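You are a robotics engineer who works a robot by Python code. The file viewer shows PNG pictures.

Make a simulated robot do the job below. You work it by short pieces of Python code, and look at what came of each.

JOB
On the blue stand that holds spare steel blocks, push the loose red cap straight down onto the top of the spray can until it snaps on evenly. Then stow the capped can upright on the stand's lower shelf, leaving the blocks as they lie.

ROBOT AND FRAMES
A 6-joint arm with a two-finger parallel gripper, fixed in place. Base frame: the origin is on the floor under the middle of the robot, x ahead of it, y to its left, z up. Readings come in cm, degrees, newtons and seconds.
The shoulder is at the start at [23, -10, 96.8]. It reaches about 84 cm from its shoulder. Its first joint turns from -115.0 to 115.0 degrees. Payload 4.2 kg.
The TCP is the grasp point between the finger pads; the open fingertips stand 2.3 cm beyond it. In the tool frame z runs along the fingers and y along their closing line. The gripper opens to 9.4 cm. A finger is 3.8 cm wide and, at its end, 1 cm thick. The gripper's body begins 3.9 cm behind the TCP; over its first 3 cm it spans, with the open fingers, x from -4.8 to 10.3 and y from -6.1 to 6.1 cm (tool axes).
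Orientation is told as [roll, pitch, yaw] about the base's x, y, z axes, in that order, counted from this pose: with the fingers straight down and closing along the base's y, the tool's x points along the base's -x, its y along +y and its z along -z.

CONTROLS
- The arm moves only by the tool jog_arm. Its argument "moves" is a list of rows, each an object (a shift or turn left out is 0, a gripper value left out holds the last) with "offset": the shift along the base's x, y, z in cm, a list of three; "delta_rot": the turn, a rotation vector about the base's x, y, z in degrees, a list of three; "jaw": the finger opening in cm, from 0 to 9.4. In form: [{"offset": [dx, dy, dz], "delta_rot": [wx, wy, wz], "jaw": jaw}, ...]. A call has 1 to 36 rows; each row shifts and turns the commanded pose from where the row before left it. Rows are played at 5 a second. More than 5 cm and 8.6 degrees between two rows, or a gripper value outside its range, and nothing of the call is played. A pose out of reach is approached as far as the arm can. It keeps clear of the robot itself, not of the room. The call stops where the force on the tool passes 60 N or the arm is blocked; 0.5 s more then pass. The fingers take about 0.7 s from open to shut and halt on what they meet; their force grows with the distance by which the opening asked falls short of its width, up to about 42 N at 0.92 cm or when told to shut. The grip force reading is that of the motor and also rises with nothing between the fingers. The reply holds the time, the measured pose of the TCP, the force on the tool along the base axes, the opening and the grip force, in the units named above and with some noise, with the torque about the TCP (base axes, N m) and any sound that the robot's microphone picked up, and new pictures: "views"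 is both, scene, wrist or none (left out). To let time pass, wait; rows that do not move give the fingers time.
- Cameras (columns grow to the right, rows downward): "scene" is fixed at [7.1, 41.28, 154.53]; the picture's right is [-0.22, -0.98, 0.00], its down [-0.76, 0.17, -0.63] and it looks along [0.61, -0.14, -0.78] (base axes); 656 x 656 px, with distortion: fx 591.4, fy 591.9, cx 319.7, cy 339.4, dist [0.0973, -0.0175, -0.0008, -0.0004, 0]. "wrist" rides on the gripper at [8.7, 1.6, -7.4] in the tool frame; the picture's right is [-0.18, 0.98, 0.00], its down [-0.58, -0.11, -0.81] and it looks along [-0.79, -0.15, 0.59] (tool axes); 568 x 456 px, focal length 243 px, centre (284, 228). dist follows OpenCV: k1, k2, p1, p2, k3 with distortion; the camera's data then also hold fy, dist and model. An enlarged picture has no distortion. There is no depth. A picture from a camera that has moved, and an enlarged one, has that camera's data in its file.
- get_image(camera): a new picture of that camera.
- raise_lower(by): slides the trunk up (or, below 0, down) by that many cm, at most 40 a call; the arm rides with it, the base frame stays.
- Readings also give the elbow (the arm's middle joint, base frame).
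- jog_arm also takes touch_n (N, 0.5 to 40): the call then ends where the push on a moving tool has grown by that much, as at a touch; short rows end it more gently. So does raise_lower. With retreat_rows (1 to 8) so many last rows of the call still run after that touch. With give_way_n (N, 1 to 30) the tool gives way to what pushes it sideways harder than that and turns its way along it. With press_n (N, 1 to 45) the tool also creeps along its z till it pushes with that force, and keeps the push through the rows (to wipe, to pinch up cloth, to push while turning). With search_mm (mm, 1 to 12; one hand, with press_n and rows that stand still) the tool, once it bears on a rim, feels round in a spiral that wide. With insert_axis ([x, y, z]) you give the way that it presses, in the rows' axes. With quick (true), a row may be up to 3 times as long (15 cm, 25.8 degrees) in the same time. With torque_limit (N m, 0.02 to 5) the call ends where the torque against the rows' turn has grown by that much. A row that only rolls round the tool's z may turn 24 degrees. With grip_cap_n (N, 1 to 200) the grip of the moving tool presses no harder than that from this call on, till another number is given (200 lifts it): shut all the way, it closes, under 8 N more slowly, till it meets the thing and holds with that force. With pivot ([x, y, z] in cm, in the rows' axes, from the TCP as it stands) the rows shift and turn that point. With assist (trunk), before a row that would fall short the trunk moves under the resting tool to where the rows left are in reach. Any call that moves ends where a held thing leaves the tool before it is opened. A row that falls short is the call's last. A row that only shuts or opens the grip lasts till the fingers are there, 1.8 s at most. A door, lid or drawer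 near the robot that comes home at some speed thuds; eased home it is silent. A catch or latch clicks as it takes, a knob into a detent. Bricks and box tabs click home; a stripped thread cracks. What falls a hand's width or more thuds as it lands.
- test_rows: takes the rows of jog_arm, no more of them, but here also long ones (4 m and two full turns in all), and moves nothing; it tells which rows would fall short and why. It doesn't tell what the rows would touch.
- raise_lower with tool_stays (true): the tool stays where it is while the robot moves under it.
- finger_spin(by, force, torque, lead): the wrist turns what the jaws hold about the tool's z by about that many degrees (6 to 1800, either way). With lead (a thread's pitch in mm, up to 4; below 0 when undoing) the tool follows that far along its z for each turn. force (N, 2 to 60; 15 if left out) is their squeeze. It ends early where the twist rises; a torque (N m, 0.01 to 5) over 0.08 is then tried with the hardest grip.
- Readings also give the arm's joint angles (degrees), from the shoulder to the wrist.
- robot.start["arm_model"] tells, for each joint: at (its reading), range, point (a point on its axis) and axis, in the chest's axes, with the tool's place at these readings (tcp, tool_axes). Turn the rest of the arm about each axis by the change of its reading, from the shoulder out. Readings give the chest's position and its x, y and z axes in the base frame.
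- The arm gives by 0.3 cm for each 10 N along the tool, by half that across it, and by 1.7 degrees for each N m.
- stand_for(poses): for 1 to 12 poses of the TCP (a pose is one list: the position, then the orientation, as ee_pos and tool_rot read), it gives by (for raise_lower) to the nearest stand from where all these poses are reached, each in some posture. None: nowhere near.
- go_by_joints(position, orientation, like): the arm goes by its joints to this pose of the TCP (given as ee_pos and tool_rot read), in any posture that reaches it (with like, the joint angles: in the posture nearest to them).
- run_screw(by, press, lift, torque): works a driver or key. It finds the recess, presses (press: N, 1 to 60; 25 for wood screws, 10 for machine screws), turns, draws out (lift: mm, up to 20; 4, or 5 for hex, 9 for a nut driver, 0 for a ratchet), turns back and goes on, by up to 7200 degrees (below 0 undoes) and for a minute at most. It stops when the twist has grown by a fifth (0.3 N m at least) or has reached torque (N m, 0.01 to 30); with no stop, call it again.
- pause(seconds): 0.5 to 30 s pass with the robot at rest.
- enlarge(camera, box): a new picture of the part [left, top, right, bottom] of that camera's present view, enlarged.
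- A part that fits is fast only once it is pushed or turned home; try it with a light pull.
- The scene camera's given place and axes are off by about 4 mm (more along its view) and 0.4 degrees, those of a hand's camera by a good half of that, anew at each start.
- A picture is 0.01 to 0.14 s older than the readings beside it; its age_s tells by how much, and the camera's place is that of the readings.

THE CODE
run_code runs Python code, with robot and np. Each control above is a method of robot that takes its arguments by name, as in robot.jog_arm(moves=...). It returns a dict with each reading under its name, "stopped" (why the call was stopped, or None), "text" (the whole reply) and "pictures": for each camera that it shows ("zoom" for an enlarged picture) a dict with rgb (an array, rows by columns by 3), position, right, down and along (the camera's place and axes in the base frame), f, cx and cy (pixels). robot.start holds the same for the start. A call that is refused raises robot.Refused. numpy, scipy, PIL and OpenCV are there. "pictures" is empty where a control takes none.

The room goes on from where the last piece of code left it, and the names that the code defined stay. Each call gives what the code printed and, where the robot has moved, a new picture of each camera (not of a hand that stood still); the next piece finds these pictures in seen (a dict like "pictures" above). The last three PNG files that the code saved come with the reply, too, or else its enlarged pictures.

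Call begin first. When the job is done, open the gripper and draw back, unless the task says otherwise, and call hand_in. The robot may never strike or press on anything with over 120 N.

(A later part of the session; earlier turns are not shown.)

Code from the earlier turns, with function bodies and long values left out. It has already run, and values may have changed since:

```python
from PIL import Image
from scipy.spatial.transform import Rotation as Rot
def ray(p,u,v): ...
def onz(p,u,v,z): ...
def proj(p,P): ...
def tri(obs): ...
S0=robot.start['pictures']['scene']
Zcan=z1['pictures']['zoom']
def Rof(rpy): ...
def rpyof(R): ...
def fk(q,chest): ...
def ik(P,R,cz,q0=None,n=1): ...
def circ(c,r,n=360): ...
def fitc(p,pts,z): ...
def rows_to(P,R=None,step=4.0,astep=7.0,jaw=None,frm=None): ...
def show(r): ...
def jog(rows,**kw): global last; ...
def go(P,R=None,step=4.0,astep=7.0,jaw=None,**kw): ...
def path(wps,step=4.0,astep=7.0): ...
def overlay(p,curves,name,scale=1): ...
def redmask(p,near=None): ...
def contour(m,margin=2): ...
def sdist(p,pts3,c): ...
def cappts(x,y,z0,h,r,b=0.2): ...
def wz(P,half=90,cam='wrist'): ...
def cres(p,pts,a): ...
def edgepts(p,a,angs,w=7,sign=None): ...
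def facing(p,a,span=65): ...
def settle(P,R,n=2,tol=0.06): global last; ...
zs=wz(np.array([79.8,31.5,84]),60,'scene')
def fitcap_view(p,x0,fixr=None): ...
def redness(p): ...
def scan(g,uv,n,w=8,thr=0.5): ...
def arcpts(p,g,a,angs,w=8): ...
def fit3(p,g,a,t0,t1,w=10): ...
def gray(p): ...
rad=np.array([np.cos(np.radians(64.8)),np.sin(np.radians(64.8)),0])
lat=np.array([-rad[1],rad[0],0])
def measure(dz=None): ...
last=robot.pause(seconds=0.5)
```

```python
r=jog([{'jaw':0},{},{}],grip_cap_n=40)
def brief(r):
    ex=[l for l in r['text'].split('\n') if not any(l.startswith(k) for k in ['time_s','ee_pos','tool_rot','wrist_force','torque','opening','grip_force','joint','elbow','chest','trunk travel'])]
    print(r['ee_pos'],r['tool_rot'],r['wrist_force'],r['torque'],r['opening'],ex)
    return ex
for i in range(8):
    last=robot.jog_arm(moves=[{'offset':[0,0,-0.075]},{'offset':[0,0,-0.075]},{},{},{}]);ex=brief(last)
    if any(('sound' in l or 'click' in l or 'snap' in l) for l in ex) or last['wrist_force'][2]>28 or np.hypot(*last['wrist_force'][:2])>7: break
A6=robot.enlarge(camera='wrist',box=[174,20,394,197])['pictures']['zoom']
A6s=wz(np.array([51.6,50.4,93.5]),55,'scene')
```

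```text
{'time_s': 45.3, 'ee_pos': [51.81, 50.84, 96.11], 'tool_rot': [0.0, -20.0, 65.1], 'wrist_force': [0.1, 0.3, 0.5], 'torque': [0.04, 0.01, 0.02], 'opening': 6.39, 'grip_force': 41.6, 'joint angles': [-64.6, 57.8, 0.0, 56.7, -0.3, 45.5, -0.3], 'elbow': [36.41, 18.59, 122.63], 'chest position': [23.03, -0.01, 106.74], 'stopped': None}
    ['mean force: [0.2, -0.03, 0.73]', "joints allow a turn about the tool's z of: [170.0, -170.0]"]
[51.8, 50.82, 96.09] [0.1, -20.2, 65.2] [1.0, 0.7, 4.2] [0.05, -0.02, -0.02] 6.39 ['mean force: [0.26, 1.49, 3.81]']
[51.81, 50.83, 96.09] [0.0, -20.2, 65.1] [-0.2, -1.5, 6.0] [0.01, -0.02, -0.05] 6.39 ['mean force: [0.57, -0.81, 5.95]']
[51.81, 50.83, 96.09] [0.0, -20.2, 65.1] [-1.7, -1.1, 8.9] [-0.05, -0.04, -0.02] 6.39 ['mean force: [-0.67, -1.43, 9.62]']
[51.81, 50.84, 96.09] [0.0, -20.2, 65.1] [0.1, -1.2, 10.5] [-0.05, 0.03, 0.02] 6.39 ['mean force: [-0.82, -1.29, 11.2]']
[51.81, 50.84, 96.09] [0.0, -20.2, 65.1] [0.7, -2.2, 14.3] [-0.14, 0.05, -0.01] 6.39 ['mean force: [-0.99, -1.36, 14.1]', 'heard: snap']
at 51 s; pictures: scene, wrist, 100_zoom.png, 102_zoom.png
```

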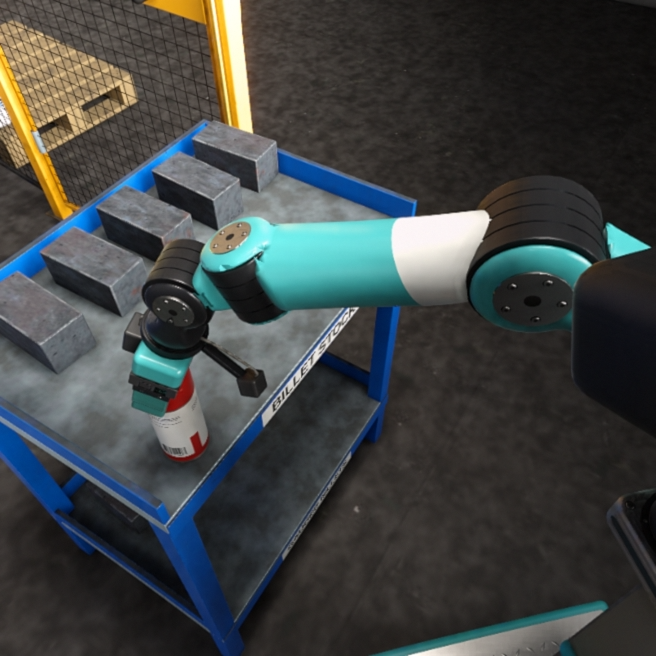

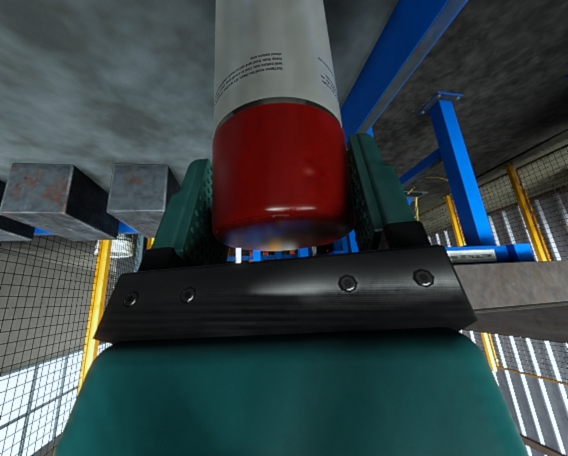

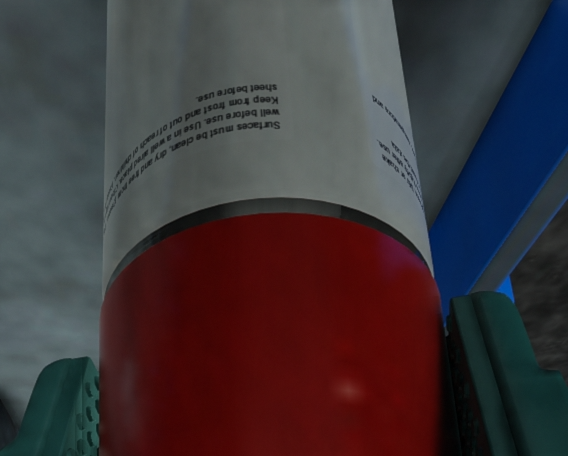

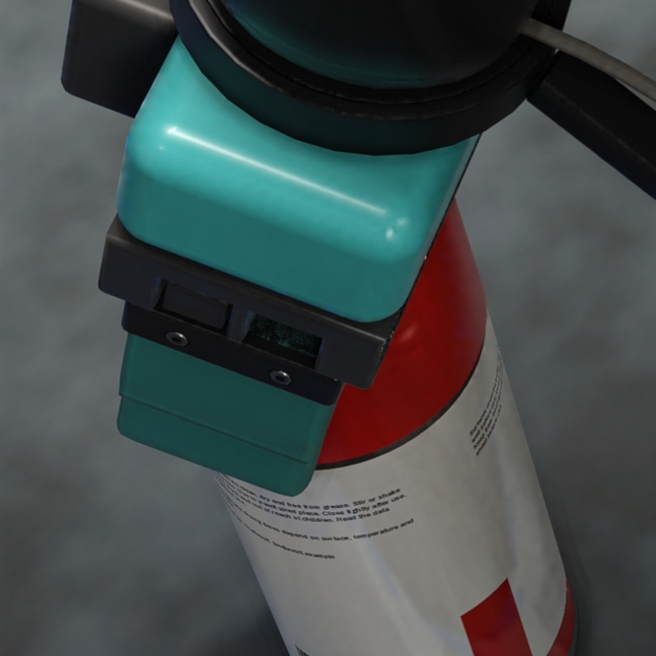

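```python
for i in range(3):
    last=robot.jog_arm(moves=[{'offset':[0,0,-0.075]},{'offset':[0,0,-0.075]},{},{},{}]);ex=brief(last)
last=robot.jog_arm(moves=[{'offset':[0,0,0.2]}]*6+[{},{},{}]);brief(last)
last=robot.jog_arm(moves=[{'offset':[0,0,0.15]}]*6+[{},{},{},{}]);brief(last)
last=robot.pause(seconds=1);brief(last)
A7=robot.enlarge(camera='wrist',box=[174,20,394,197])['pictures']['zoom']
A7s=wz(np.array([51.6,50.4,89]),75,'scene')
```

```text
[51.81, 50.85, 96.09] [0.0, -20.2, 65.1] [-0.9, -1.7, 17.4] [-0.19, 0.03, -0.03] 6.39 ['mean force: [-0.86, -1.83, 17.69]']
[51.81, 50.85, 96.09] [0.0, -20.2, 65.1] [-0.3, -2.5, 19.6] [-0.21, 0.08, 0.01] 6.39 ['mean force: [-0.79, -1.78, 19.75]']
[51.81, 50.86, 96.09] [0.0, -20.2, 65.1] [-0.4, -2.7, 20.4] [-0.23, 0.11, -0.02] 6.39 ['mean force: [-0.77, -1.88, 21.23]']
[51.82, 50.83, 96.16] [0.2, -20.3, 65.1] [0.5, 2.3, 2.3] [0.11, -0.06, -0.02] 6.39 ['mean force: [0.66, 1.77, 2.46]']
[51.81, 50.89, 96.83] [0.1, -19.9, 65.2] [-0.9, 0.0, -2.9] [0.03, -0.02, 0.04] 6.39 ['mean force: [0.08, -0.02, -3.12]']
[51.81, 50.89, 96.82] [0.1, -19.9, 65.2] [0.0, 1.6, -3.3] [-0.02, -0.02, 0.02] 6.39 ['mean force: [0.21, 0.01, -3.27]']
at 59 s; pictures: scene, wrist, 110_zoom.png, 112_zoom.png
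```

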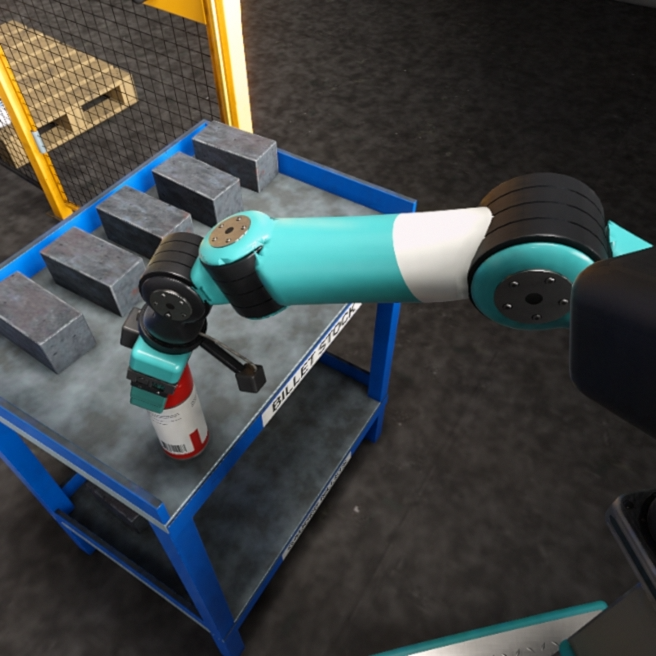

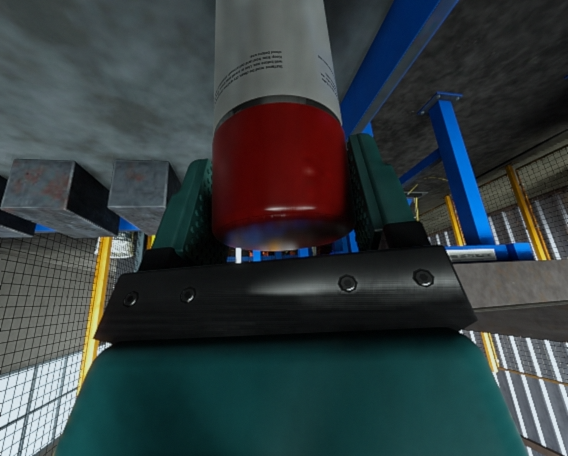

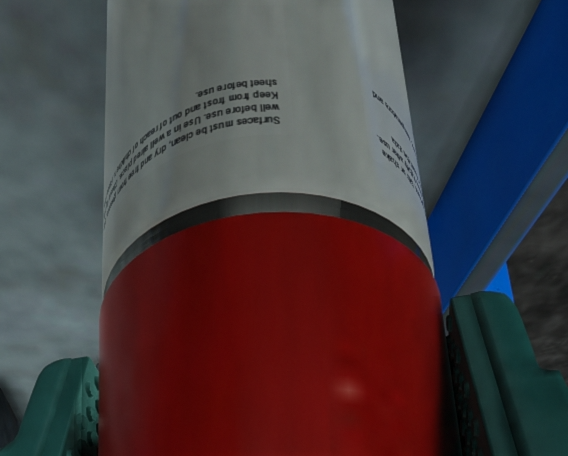

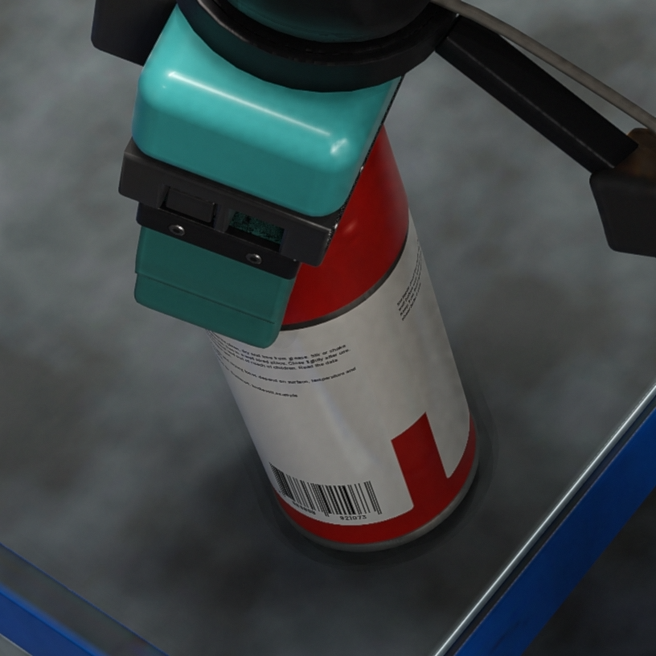

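```python
last=robot.jog_arm(moves=[{'offset':[0,0,-0.1]}]*13+[{},{}],touch_n=6);brief(last)
last=robot.pause(seconds=0.5);brief(last)
last=robot.jog_arm(moves=[{'jaw':7.2},{},{'jaw':9.4},{},{}]);brief(last)
r=go(np.array(last['ee_pos'])+[0,0,6]-1.5*rad,None,step=1.5)
r=go(np.array(last['ee_pos'])+[0,0,1]-8*rad,None,step=2.5)
B1=wz(np.array([51.8,50.9,92]),90)
B1s=wz(np.array([51.6,50.4,90]),65,'scene')
for z in (15,20,25,30,35): print(z,onz(S0,372,655,z),onz(seen['scene'],605,603,z))
```

```text
[51.8, 50.96, 96.23] [0.1, -20.1, 65.1] [0.6, 0.2, 0.4] [0.05, -0.05, 0.0] 6.39 ["stopped in row 12: the force on the tool changed by as much as was asked; the commanded pose now lies on the row's line, as far along as the tool got"]
[51.8, 50.96, 96.23] [0.1, -20.1, 65.1] [-0.1, -0.3, 1.0] [0.08, -0.09, 0.0] 6.39 ['mean force: [-0.34, 0.19, 0.12]']
[51.75, 50.68, 96.19] [-0.1, -19.6, 65.1] [-0.1, 0.3, -0.3] [-0.05, 0.0, 0.01] 9.4 ['mean force: [-0.09, -0.26, -0.15]']
{'time_s': 65.7, 'ee_pos': [51.15, 49.45, 102.08], 'tool_rot': [-0.1, -19.6, 65.1], 'wrist_force': [0.1, 0.0, 0.0], 'torque': [-0.03, 0.0, -0.01], 'opening': 9.4, 'grip_force': 0.1, 'joint angles': [-64.6, 50.7, 0.0, 59.5, -0.2, 50.1, -0.4], 'elbow': [35.75, 16.6, 125.98], 'chest position': [23.04, -0.01, 106.74], 'stopped': None}
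    ["joints allow a turn about the tool's z of: [170.0, -170.0]"]
{'time_s': 67.0, 'ee_pos': [47.53, 42.21, 103.26], 'tool_rot': [-0.1, -19.7, 65.1], 'wrist_force': [0.0, -0.1, 0.3], 'torque': [0.0, 0.02, 0.01], 'opening': 9.4, 'grip_force': 0.0, 'joint angles': [-64.7, 35.7, 0.0, 85.9, -0.1, 38.7, -0.4], 'elbow': [32.51, 11.25, 132.66], 'chest position': [23.03, -0.01, 106.74], 'stopped': None}
    ["joints allow a turn about the tool's z of: [170.0, -170.0]"]
15 [32.24 24.39 15.  ] [ 31.5  -27.86  15.  ]
20 [31.34 25.   20.  ] [ 30.63 -25.39  20.  ]
25 [30.44 25.6  25.  ] [ 29.76 -22.91  25.  ]
30 [29.54 26.21 30.  ] [ 28.88 -20.43  30.  ]
35 [28.64 26.81 35.  ] [ 28.01 -17.95  35.  ]
at 67 s; pictures: scene, wrist, 120_zoom.png, 122_zoom.png
```

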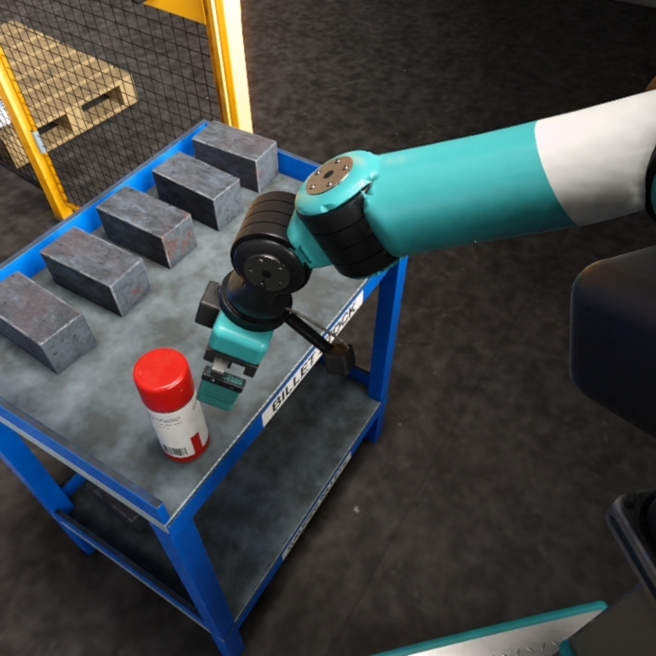

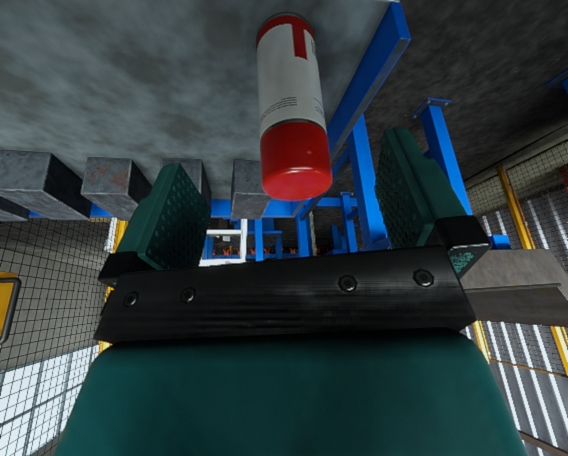

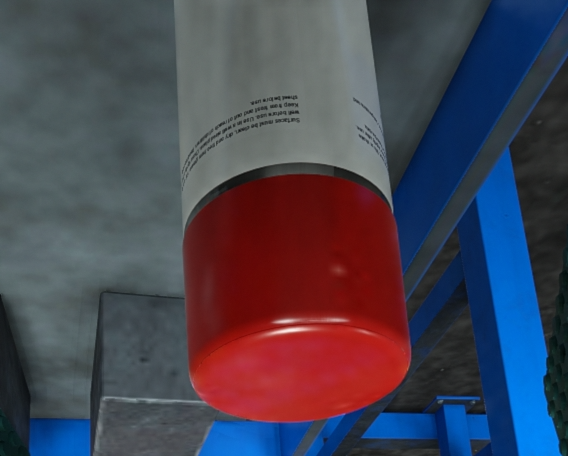

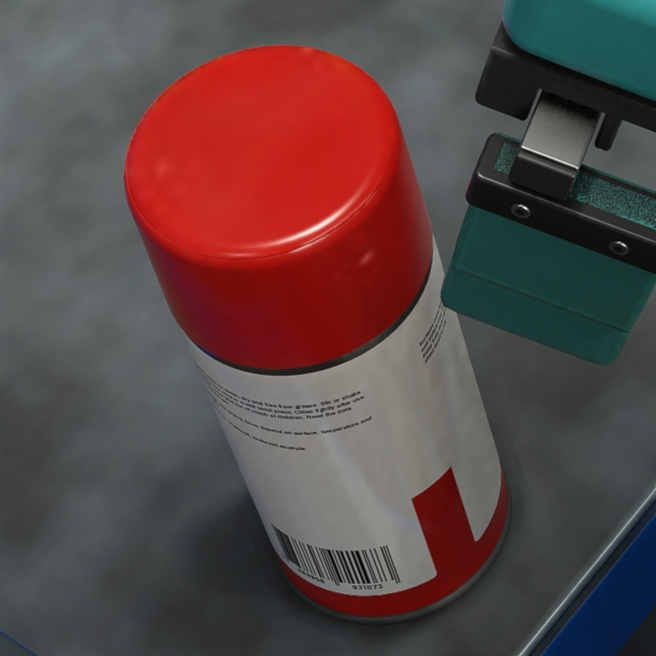

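```python
SH=np.array([23.03,-10.0])
def polar(r,az,z): return np.array([SH[0]+r*np.cos(np.radians(az)),SH[1]+r*np.sin(np.radians(az)),z])
canP=np.array([51.8,50.85]);cr=np.linalg.norm(canP-SH);caz=np.degrees(np.arctan2(*(canP-SH)[::-1]));print(cr,caz)
AL=80
for nm,(r_,az,z,cz) in dict(pre=(56,caz,100,106.7),pre2=(56,caz,90.5,106.7),grasp=(cr-.9,caz,90.5,106.7),lift=(cr-.9,caz,95,106.7),out=(48,55,95,106.7),out2=(48,44,95,106.7),low=(48,44,38,49.7),inn=(68,44,38,49.7),put=(68,44,32.5,49.7)).items():
    P=polar(r_,az,z);e,q=ik(P,Rof([0,-AL,az]),cz,[-az,40,0,100,0,-30,0])[0]
    pts=fk(q,np.array([23.03,0,cz]))[2]
    print(nm,P,round(e,3),q,'elbow',pts[3],'wrist',pts[5])
Rs=Rof([0,-AL,caz])
rows=path([(polar(56,caz,103),Rof([0,-35,caz])),(polar(56,caz,100),Rs)],step=3,astep=5)
print(len(rows),robot.test_rows(moves=rows)['text'])
print(fitc(Zcan,[(255,535),(290,562),(335,572),(390,562),(435,532),(460,490),(463,460)],80),fitc(B1s,[(284,580),(320,610),(370,621),(420,612),(470,582),(500,543),(510,510)],80))
```

```text
67.30850912031852 64.69512326727255
pre [ 46.97  40.63 100.  ] 0.0 [-64.5   39.72   0.   121.51  -0.38 -61.25  -0.37] elbow [ 33.85  12.72 131.28] wrist [ 39.59  24.87 103.08]
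pre2 [46.97 40.63 90.5 ] 0.0 [-64.39  54.94   0.   117.18  -0.96 -72.13  -0.97] elbow [ 36.3   17.72 123.81] wrist [39.59 24.87 93.58]
grasp [51.42 50.04 90.5 ] 0.0 [-64.57  61.64   0.    93.2   -0.2  -54.85  -0.18] elbow [ 36.98  19.38 120.1 ] wrist [44.04 34.28 93.58]
lift [51.42 50.04 95.  ] 0.0 [-64.57  55.47   0.    95.78  -0.18 -51.26  -0.16] elbow [ 36.28  17.91 123.52] wrist [44.04 34.28 98.08]
out [50.56 29.32 95.  ] 0.0 [-55.28  44.46   0.   135.81   1.66 -80.27   1.68] elbow [ 38.46  12.29 129.11] wrist [40.64 15.05 98.08]
out2 [57.56 23.34 95.  ] 0.0 [-44.23  44.46   0.   135.78   1.39 -80.25   1.42] elbow [ 42.44   8.92 129.11] wrist [45.09 11.24 98.08]
low [57.56 23.34 38.  ] 0.0 [-44.23  44.46   0.   135.78   1.39 -80.25   1.42] elbow [42.44  8.92 72.11] wrist [45.09 11.24 41.08]
inn [71.95 37.24 38.  ] 0.0 [-43.91  57.07   0.    91.52  -0.12 -48.6   -0.1 ] elbow [45.6  11.75 65.65] wrist [59.48 25.14 41.08]
put [71.95 37.24 32.5 ] 0.0 [-43.91  64.51   0.    88.17  -0.13 -52.69  -0.12] elbow [46.9  13.   61.46] wrist [59.48 25.14 35.58]
14 every row is in reach
(array([52.01, 50.49,  3.32]), np.float64(0.03411240064135601)) (array([52.12, 50.52,  3.38]), np.float64(0.01309337839162339))
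at 67 s; pictures: scene, wrist
```

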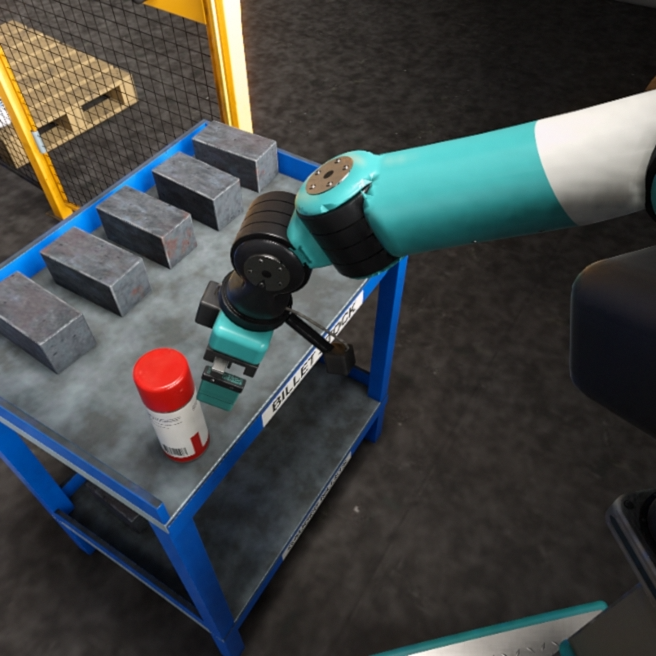

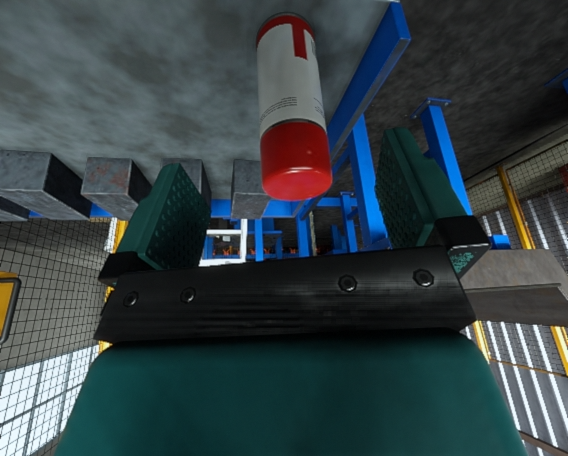

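```python
r=jog(rows)
r=go(polar(56,caz,93),Rs,step=2)
sc=robot.enlarge(camera='scene',box=[180,340,400,560])['pictures']['zoom']
im=np.clip((sc['rgb']/255.)**0.6*255,0,255).astype(np.uint8);sc2=dict(sc);sc2['rgb']=im
overlay(sc2,[circ(polar(69,44,22),3.25,60)],'o1.png')
```

```text
{'time_s': 70.2, 'ee_pos': [47.07, 40.6, 99.99], 'tool_rot': [0.0, -79.9, 64.6], 'wrist_force': [0.5, 0.5, -0.3], 'torque': [0.0, 0.01, -0.02], 'opening': 9.4, 'grip_force': 0.0, 'joint angles': [-64.2, 40.0, 0.0, 121.3, -0.9, -61.3, -0.9], 'elbow': [33.89, 12.98, 131.28], 'chest position': [23.03, -0.01, 106.75], 'stopped': None}
    ["joints allow a turn about the tool's z of: [170.0, -170.0]"]
{'time_s': 71.4, 'ee_pos': [46.91, 40.72, 93.1], 'tool_rot': [0.0, -79.9, 64.6], 'wrist_force': [0.7, 0.2, 0.3], 'torque': [0.02, 0.03, 0.0], 'opening': 9.4, 'grip_force': 0.0, 'joint angles': [-64.6, 51.0, 0.0, 118.7, -0.3, -69.7, -0.2], 'elbow': [35.53, 16.45, 125.71], 'chest position': [23.03, -0.01, 106.74], 'stopped': None}
    ["joints allow a turn about the tool's z of: [170.0, -170.0]"]
at 71 s; pictures: scene, wrist, o1.png
```

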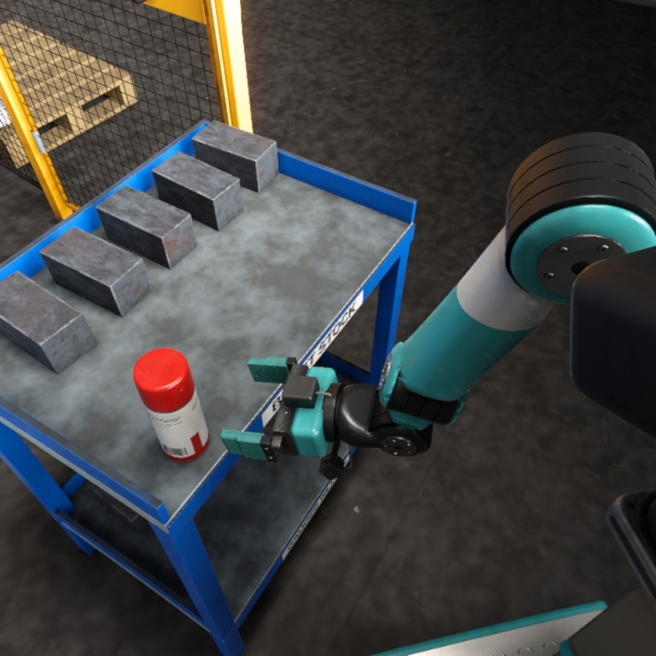

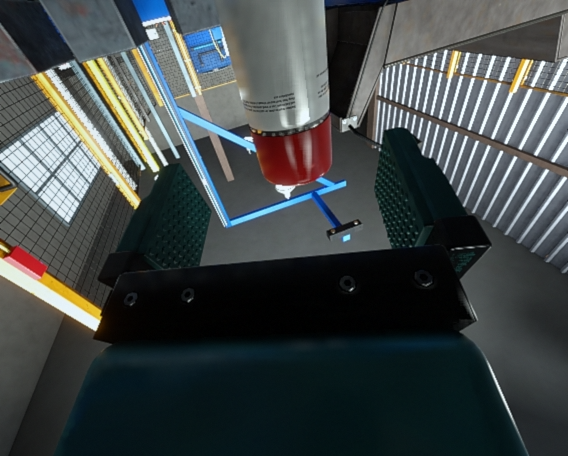

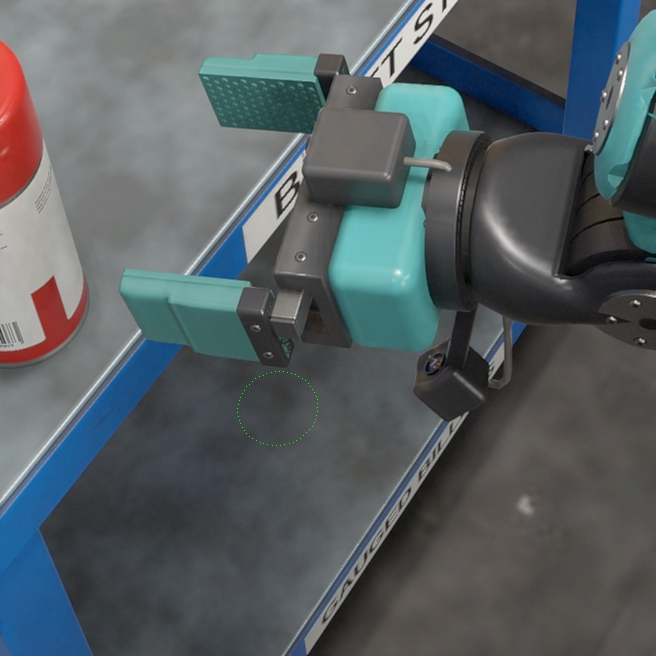

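```python
def T2B(pt,P=None,R=None):
    P=np.array(last['ee_pos']) if P is None else P;R=Rof(last['tool_rot']) if R is None else R
    return P+np.atleast_2d(pt)@R.T
cR=np.array([-0.18,0.98,0]);cD=np.array([-0.58,-0.11,-0.81]);cA=np.array([-0.79,-0.15,0.59]);cP=np.array([8.7,1.6,-7.4])
def boxedges(c,ax,h):
    out=[]
    for i in range(3):
        j,k=(i+1)%3,(i+2)%3
        for s1 in(-1,1):
            for s2 in(-1,1):
                out.append(c+s1*h[j]*ax[j]+s2*h[k]*ax[k]+np.linspace(-1,1,25)[:,None]*h[i]*ax[i])
    return np.vstack(out)
cambox=boxedges(cP-1.4*cA,[cR,cD,cA],[1.4,1.4,1.4])
topbox=boxedges(np.array([-3.5,0,-6.2]),np.eye(3),[1.3,1.6,1.7])
zz=wz(T2B([3,0,-6])[0],60,'scene')
zz2=dict(zz);zz2['rgb']=np.clip((zz['rgb']/255.)**0.6*255,0,255).astype(np.uint8)
overlay(zz2,[T2B(cambox),T2B(topbox),T2B(boxedges(np.array([0,5.2,0]),np.eye(3),[1.9,.5,2.3])),T2B(boxedges(np.array([0,-5.2,0]),np.eye(3),[1.9,.5,2.3]))],'o1.png')
overlay(zs,[T2B(cambox,np.array([79.77,31.87,83.57]),Rof([0,-19.9,36.1])),T2B(topbox,np.array([79.77,31.87,83.57]),Rof([0,-19.9,36.1])),T2B(boxedges(np.array([0,5.2,0]),np.eye(3),[1.9,.5,2.3]),np.array([79.77,31.87,83.57]),Rof([0,-19.9,36.1]))],'o2.png')
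for al in (70,75,80): print(al,(cambox@Rof([0,-al,0]).T)[:,2].min())
```

```text
70 -8.545643331679392
75 -9.518598496516121
80 -10.419111379307447
at 71 s; pictures: o1.png, o2.png
```

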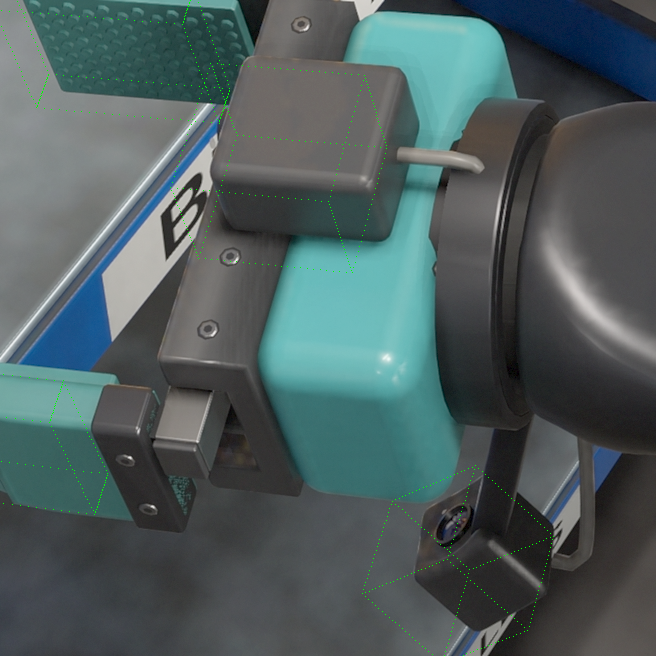

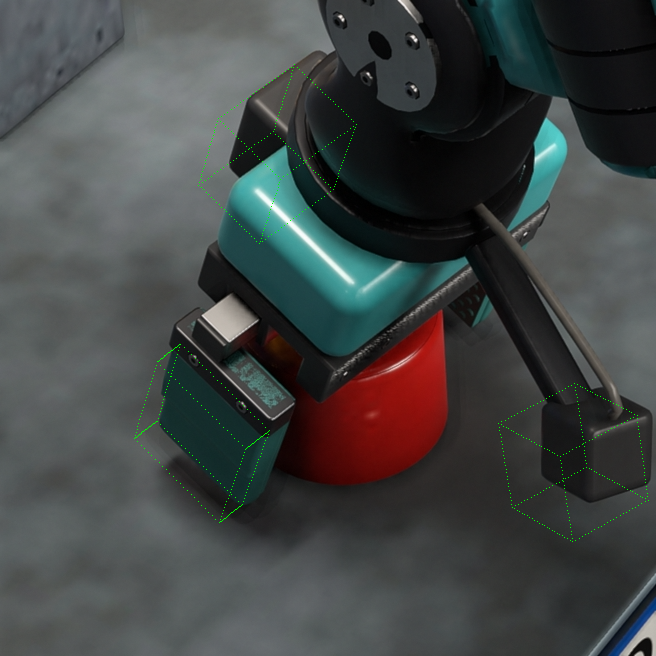

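```python
AL=75;Rs=Rof([0,-AL,caz])
r=go(polar(58,caz,90.9),Rs,step=1.5,astep=3)
r=go(polar(62,caz,90.9),Rs,step=1.0,touch_n=3)
last=robot.pause(seconds=0.5);brief(last)
C1=robot.enlarge(camera='wrist',box=[124,0,444,257])['pictures']['zoom']
overlay(C1,[circ([51.8,50.85,92.5],3.22,120),circ([51.8,50.85,97.0],3.22,120),circ([51.8,50.85,88],3.22,120)],'o1.png')
C1s=wz(np.array([50,47,89]),80,'scene');Image.fromarray(C1s['rgb']).save('o2.png')
```

```text
{'time_s': 72.2, 'ee_pos': [48.0, 42.4, 90.78], 'tool_rot': [0.4, -75.2, 64.4], 'wrist_force': [0.1, 0.4, 0.1], 'torque': [0.0, 0.02, -0.01], 'opening': 9.4, 'grip_force': 0.1, 'joint angles': [-64.4, 53.5, 0.0, 113.3, -0.7, -62.1, -0.6], 'elbow': [36.18, 17.3, 124.81], 'chest position': [23.04, -0.01, 106.74], 'stopped': None}
    ["joints allow a turn about the tool's z of: [170.0, -170.0]"]
{'time_s': 74.1, 'ee_pos': [49.49, 46.19, 90.87], 'tool_rot': [0.5, -75.2, 64.3], 'wrist_force': [0.5, 0.0, 0.2], 'torque': [0.01, -0.01, -0.02], 'opening': 9.4, 'grip_force': 0.2, 'joint angles': [-64.7, 56.0, 0.0, 104.2, 0.0, -55.4, 0.2], 'elbow': [36.41, 18.14, 123.31], 'chest position': [23.04, -0.01, 106.74], 'stopped': None}
    ["joints allow a turn about the tool's z of: [170.0, -170.0]"]
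[49.49, 46.16, 90.9] [0.5, -75.2, 64.3] [-0.1, 0.4, -0.5] [-0.01, 0.0, 0.02] 9.4 ['mean force: [-0.22, 0.33, -0.12]']
at 75 s; pictures: scene, wrist, o1.png, o2.png
```

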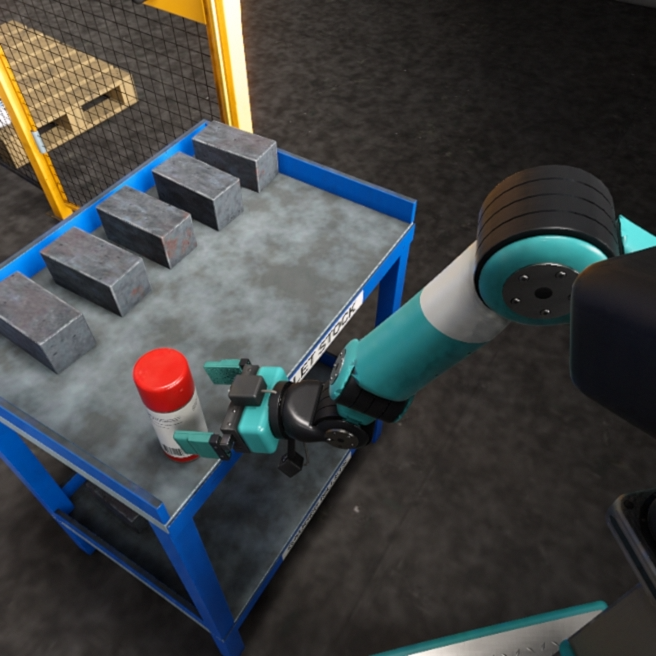

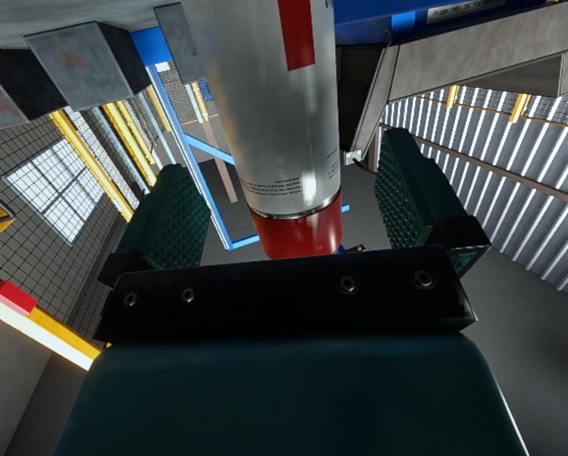

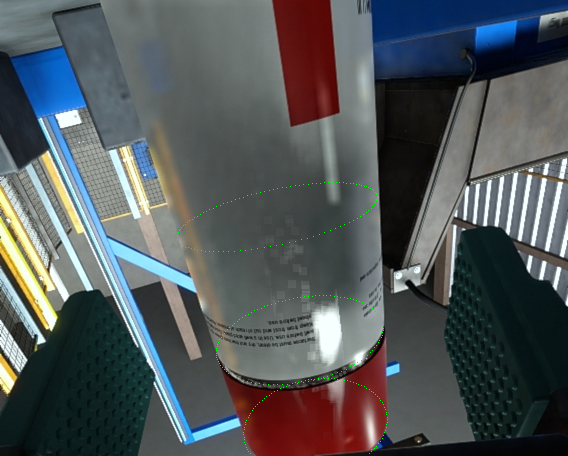

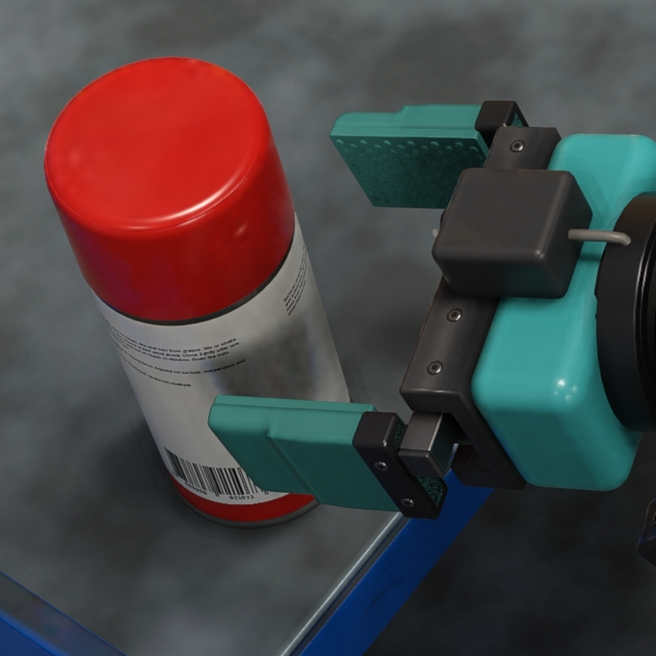

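```python
r=go(polar(cr-1.0,caz,90.8),Rs,step=0.6,touch_n=2)
last=robot.pause(seconds=0.5);brief(last)
C2=robot.enlarge(camera='wrist',box=[84,0,484,321])['pictures']['zoom']
C2s=wz(np.array([51,49,89]),75,'scene')
```

```text
{'time_s': 76.8, 'ee_pos': [51.33, 49.78, 90.79], 'tool_rot': [0.0, -74.7, 64.7], 'wrist_force': [-0.4, -0.1, -0.3], 'torque': [0.02, 0.02, 0.0], 'opening': 9.4, 'grip_force': 0.0, 'joint angles': [-64.6, 59.3, 0.0, 94.0, -0.1, -48.0, -0.1], 'elbow': [36.49, 19.15, 121.53], 'chest position': [23.03, -0.01, 106.74], 'stopped': None}
    ["joints allow a turn about the tool's z of: [170.0, -170.0]"]
[51.33, 49.8, 90.78] [0.1, -74.8, 64.6] [-0.5, -0.4, 0.1] [0.01, -0.02, 0.03] 9.4 ['mean force: [-0.01, 0.12, 0.09]']
at 77 s; pictures: scene, wrist, 141_zoom.png, 143_zoom.png
```

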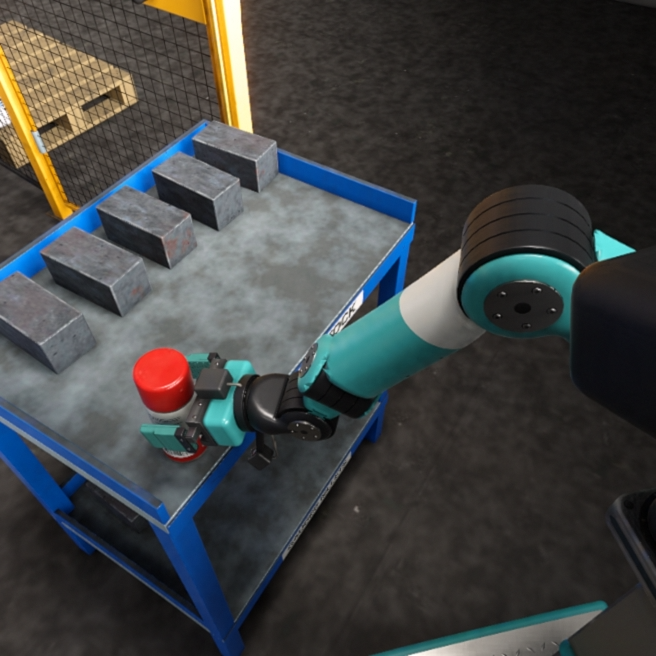

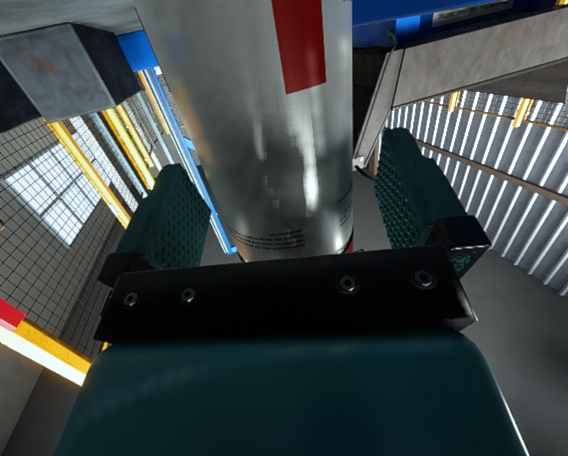

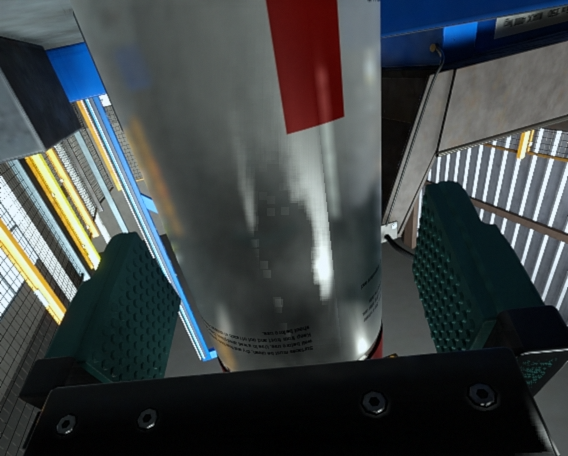

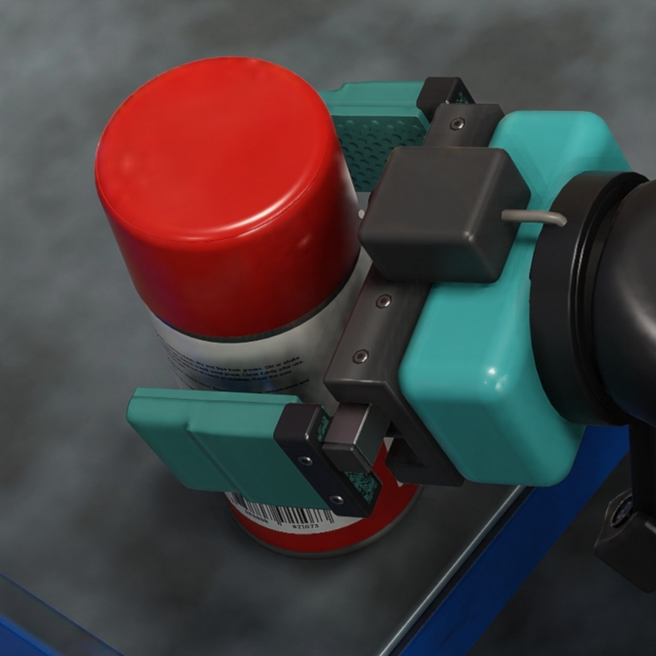

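```python
last=robot.jog_arm(moves=[{'offset':(0.15*rad).tolist()}]*2+[{'jaw':7.4},{},{}],touch_n=2);brief(last)
last=robot.jog_arm(moves=[{'jaw':0},{},{},{}],grip_cap_n=6);brief(last)
last=robot.jog_arm(moves=[{'jaw':0},{},{},{}],grip_cap_n=30);brief(last)
Pg2=np.array(last['ee_pos']);Rg2=Rof(last['tool_rot'])
G0=robot.get_image(camera='wrist')['pictures']['wrist']
last=robot.jog_arm(moves=[{'offset':[0,0,0.3]}]*3+[{'offset':[0,0,0.8]}]*4+[{},{},{}]);brief(last)
C3s=wz(np.array([51,49,92]),75,'scene')
```

```text
[51.61, 50.15, 90.73] [0.0, -74.8, 64.7] [0.4, -0.8, 0.2] [0.01, -0.01, -0.01] 7.41 ['mean force: [-0.31, 0.09, 0.2]']
[51.57, 50.18, 90.71] [-0.2, -74.8, 64.8] [0.1, 0.4, 1.0] [-0.01, -0.02, 0.01] 6.58 ['mean force: [-0.52, 0.18, 0.11]']
[51.57, 50.18, 90.71] [-0.3, -74.8, 64.9] [-1.4, -0.5, 0.6] [0.01, -0.05, 0.01] 6.55 ['mean force: [-0.41, -0.01, 0.64]']
[51.52, 50.17, 94.93] [-0.2, -74.7, 64.8] [-0.7, 0.3, -2.3] [0.0, 0.03, -0.06] 6.55 ['mean force: [-0.11, -0.14, -2.83]']
at 84 s; pictures: scene, wrist, 151_zoom.png
```

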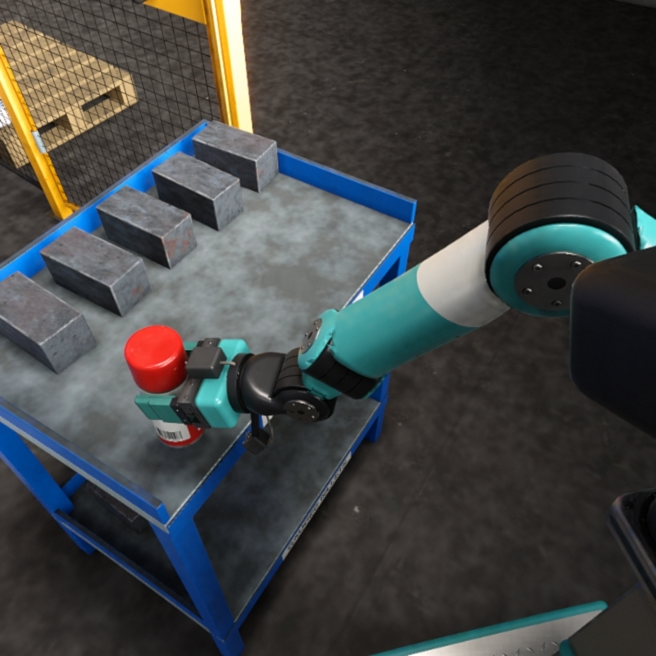

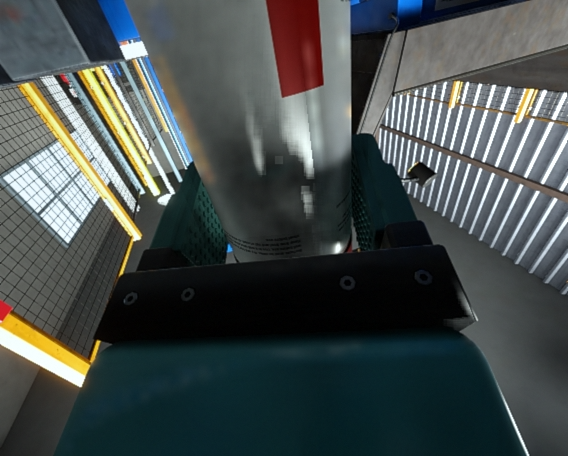

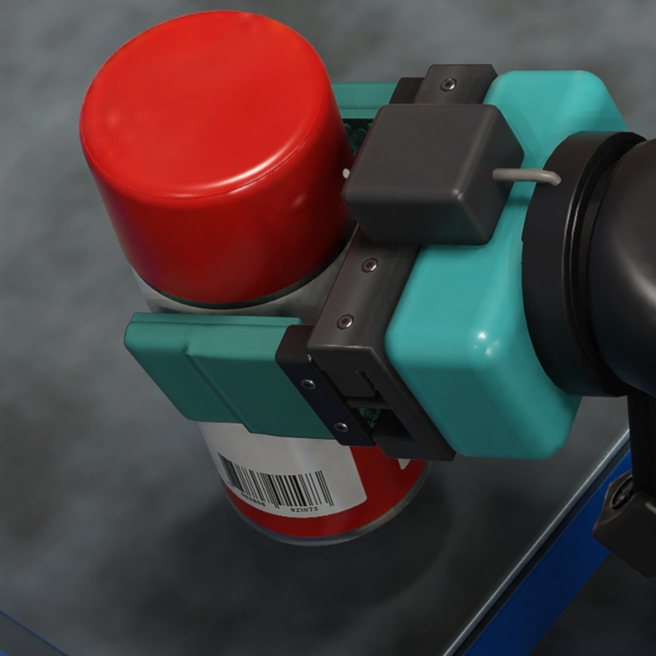

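```python
def Raz(az): return Rot.from_euler('z',az-caz,degrees=True).as_matrix()@Rs
rows=path([(polar(57,62,96),Raz(62)),(polar(50,54,96),Raz(54)),(polar(48,45,96),Raz(45))],step=2,astep=3)
t=robot.test_rows(moves=rows);print(len(rows),t['text'])
if 'every row' in t['text']: r=jog(rows)
```

```text
16 every row is in reach
{'time_s': 87.3, 'ee_pos': [56.94, 23.81, 95.99], 'tool_rot': [1.1, -75.2, 44.0], 'wrist_force': [-0.7, 0.4, -2.8], 'torque': [-0.03, 0.05, 0.0], 'opening': 6.55, 'grip_force': 23.9, 'joint angles': [-43.3, 40.1, 0.0, 136.5, -5.9, -71.7, -5.8], 'elbow': [41.52, 7.44, 131.21], 'chest position': [23.05, -0.01, 106.74], 'stopped': None}
    ["joints allow a turn about the tool's z of: [180.0, -180.0]"]
at 87 s; pictures: scene, wrist
```

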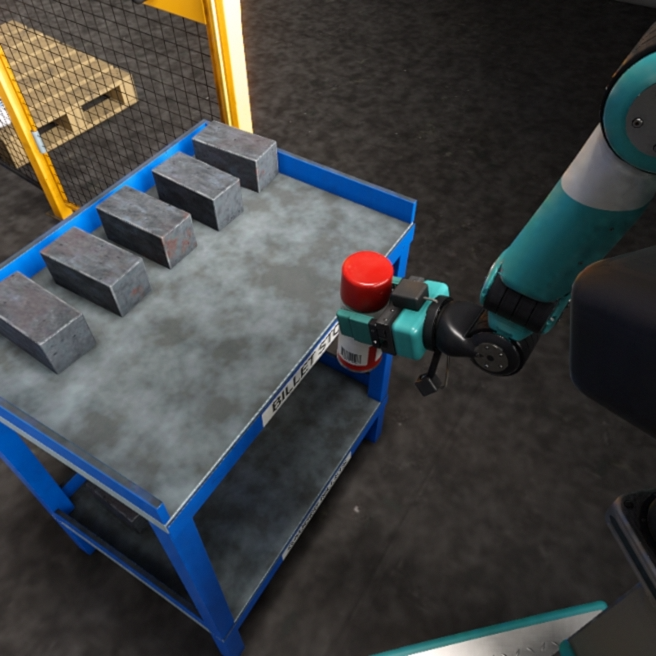

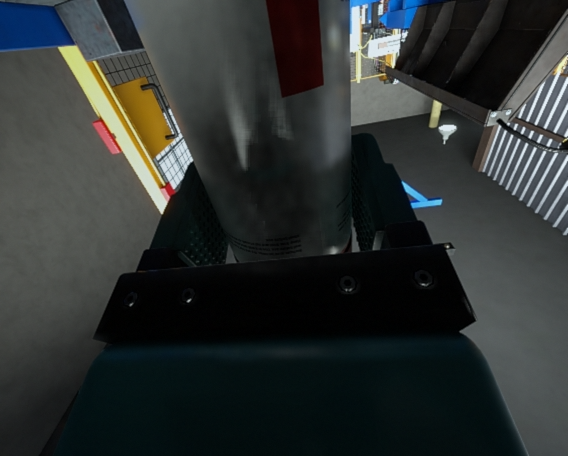

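```python
last=robot.raise_lower(by=-14,touch_n=6);show(last)
if last['stopped'] is None:
    last=robot.raise_lower(by=-20,touch_n=6);show(last)
```

```text
{'time_s': 96.6, 'ee_pos': [56.84, 23.77, 82.02], 'tool_rot': [1.0, -75.1, 44.1], 'wrist_force': [0.4, -0.3, -3.3], 'torque': [-0.01, 0.0, 0.01], 'opening': 6.55, 'grip_force': 24.0, 'joint angles': [-43.6, 40.3, 0.0, 136.5, -4.9, -71.9, -4.8], 'elbow': [41.41, 7.39, 117.31], 'chest position': [23.0, -0.03, 93.08], 'stopped': None}
{'time_s': 109.6, 'ee_pos': [57.05, 23.89, 62.03], 'tool_rot': [1.0, -75.1, 44.2], 'wrist_force': [-0.2, -0.7, -3.6], 'torque': [-0.03, 0.02, 0.02], 'opening': 6.55, 'grip_force': 24.6, 'joint angles': [-44.1, 40.1, 0.0, 136.5, -3.2, -71.7, -3.0], 'elbow': [41.26, 7.65, 97.49], 'chest position': [22.98, 0.0, 72.96], 'stopped': None}
at 110 s; pictures: scene, wrist
```

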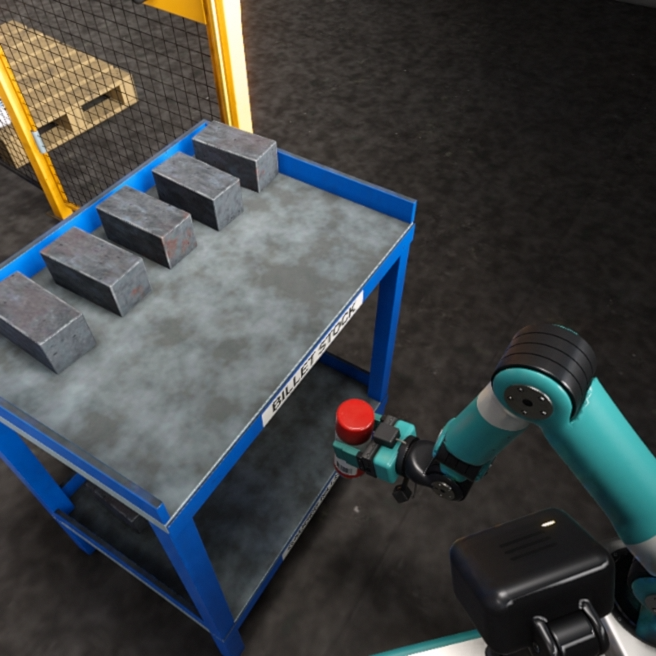

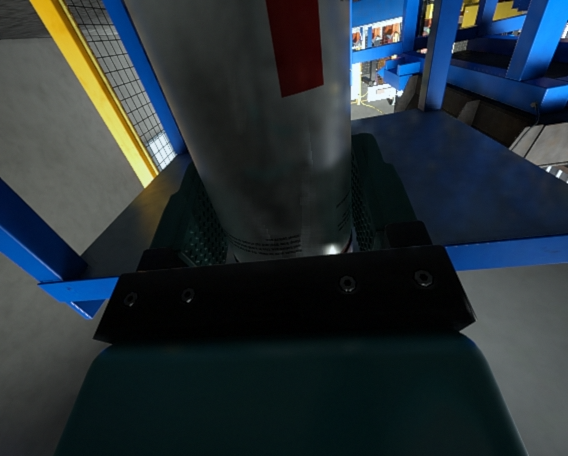

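```python
last=robot.raise_lower(by=-22,touch_n=6);show(last)
sc=robot.enlarge(camera='scene',box=[200,340,440,580])['pictures']['zoom']
def bright(p,g=0.6):
    q=dict(p);q['rgb']=np.clip((p['rgb']/255.)**g*255,0,255).astype(np.uint8);return q
overlay(bright(sc),[circ(polar(68.5,45,22),3.3,60)],'o1.png')
rows=path([(polar(67.7,45,38),Raz(45)),(polar(67.7,45,30),Raz(45))],step=2)
print(robot.test_rows(moves=rows)['text'])
```

```text
{'time_s': 123.9, 'ee_pos': [56.77, 23.87, 40.21], 'tool_rot': [0.9, -75.1, 44.2], 'wrist_force': [-1.0, -0.5, -3.2], 'torque': [-0.02, 0.02, -0.01], 'opening': 6.55, 'grip_force': 24.5, 'joint angles': [-44.4, 39.9, 0.0, 136.5, -2.2, -71.5, -2.0], 'elbow': [40.82, 7.55, 75.3], 'chest position': [23.01, -0.06, 50.8], 'stopped': None}
every row is in reach
at 124 s; pictures: scene, wrist, o1.png
```

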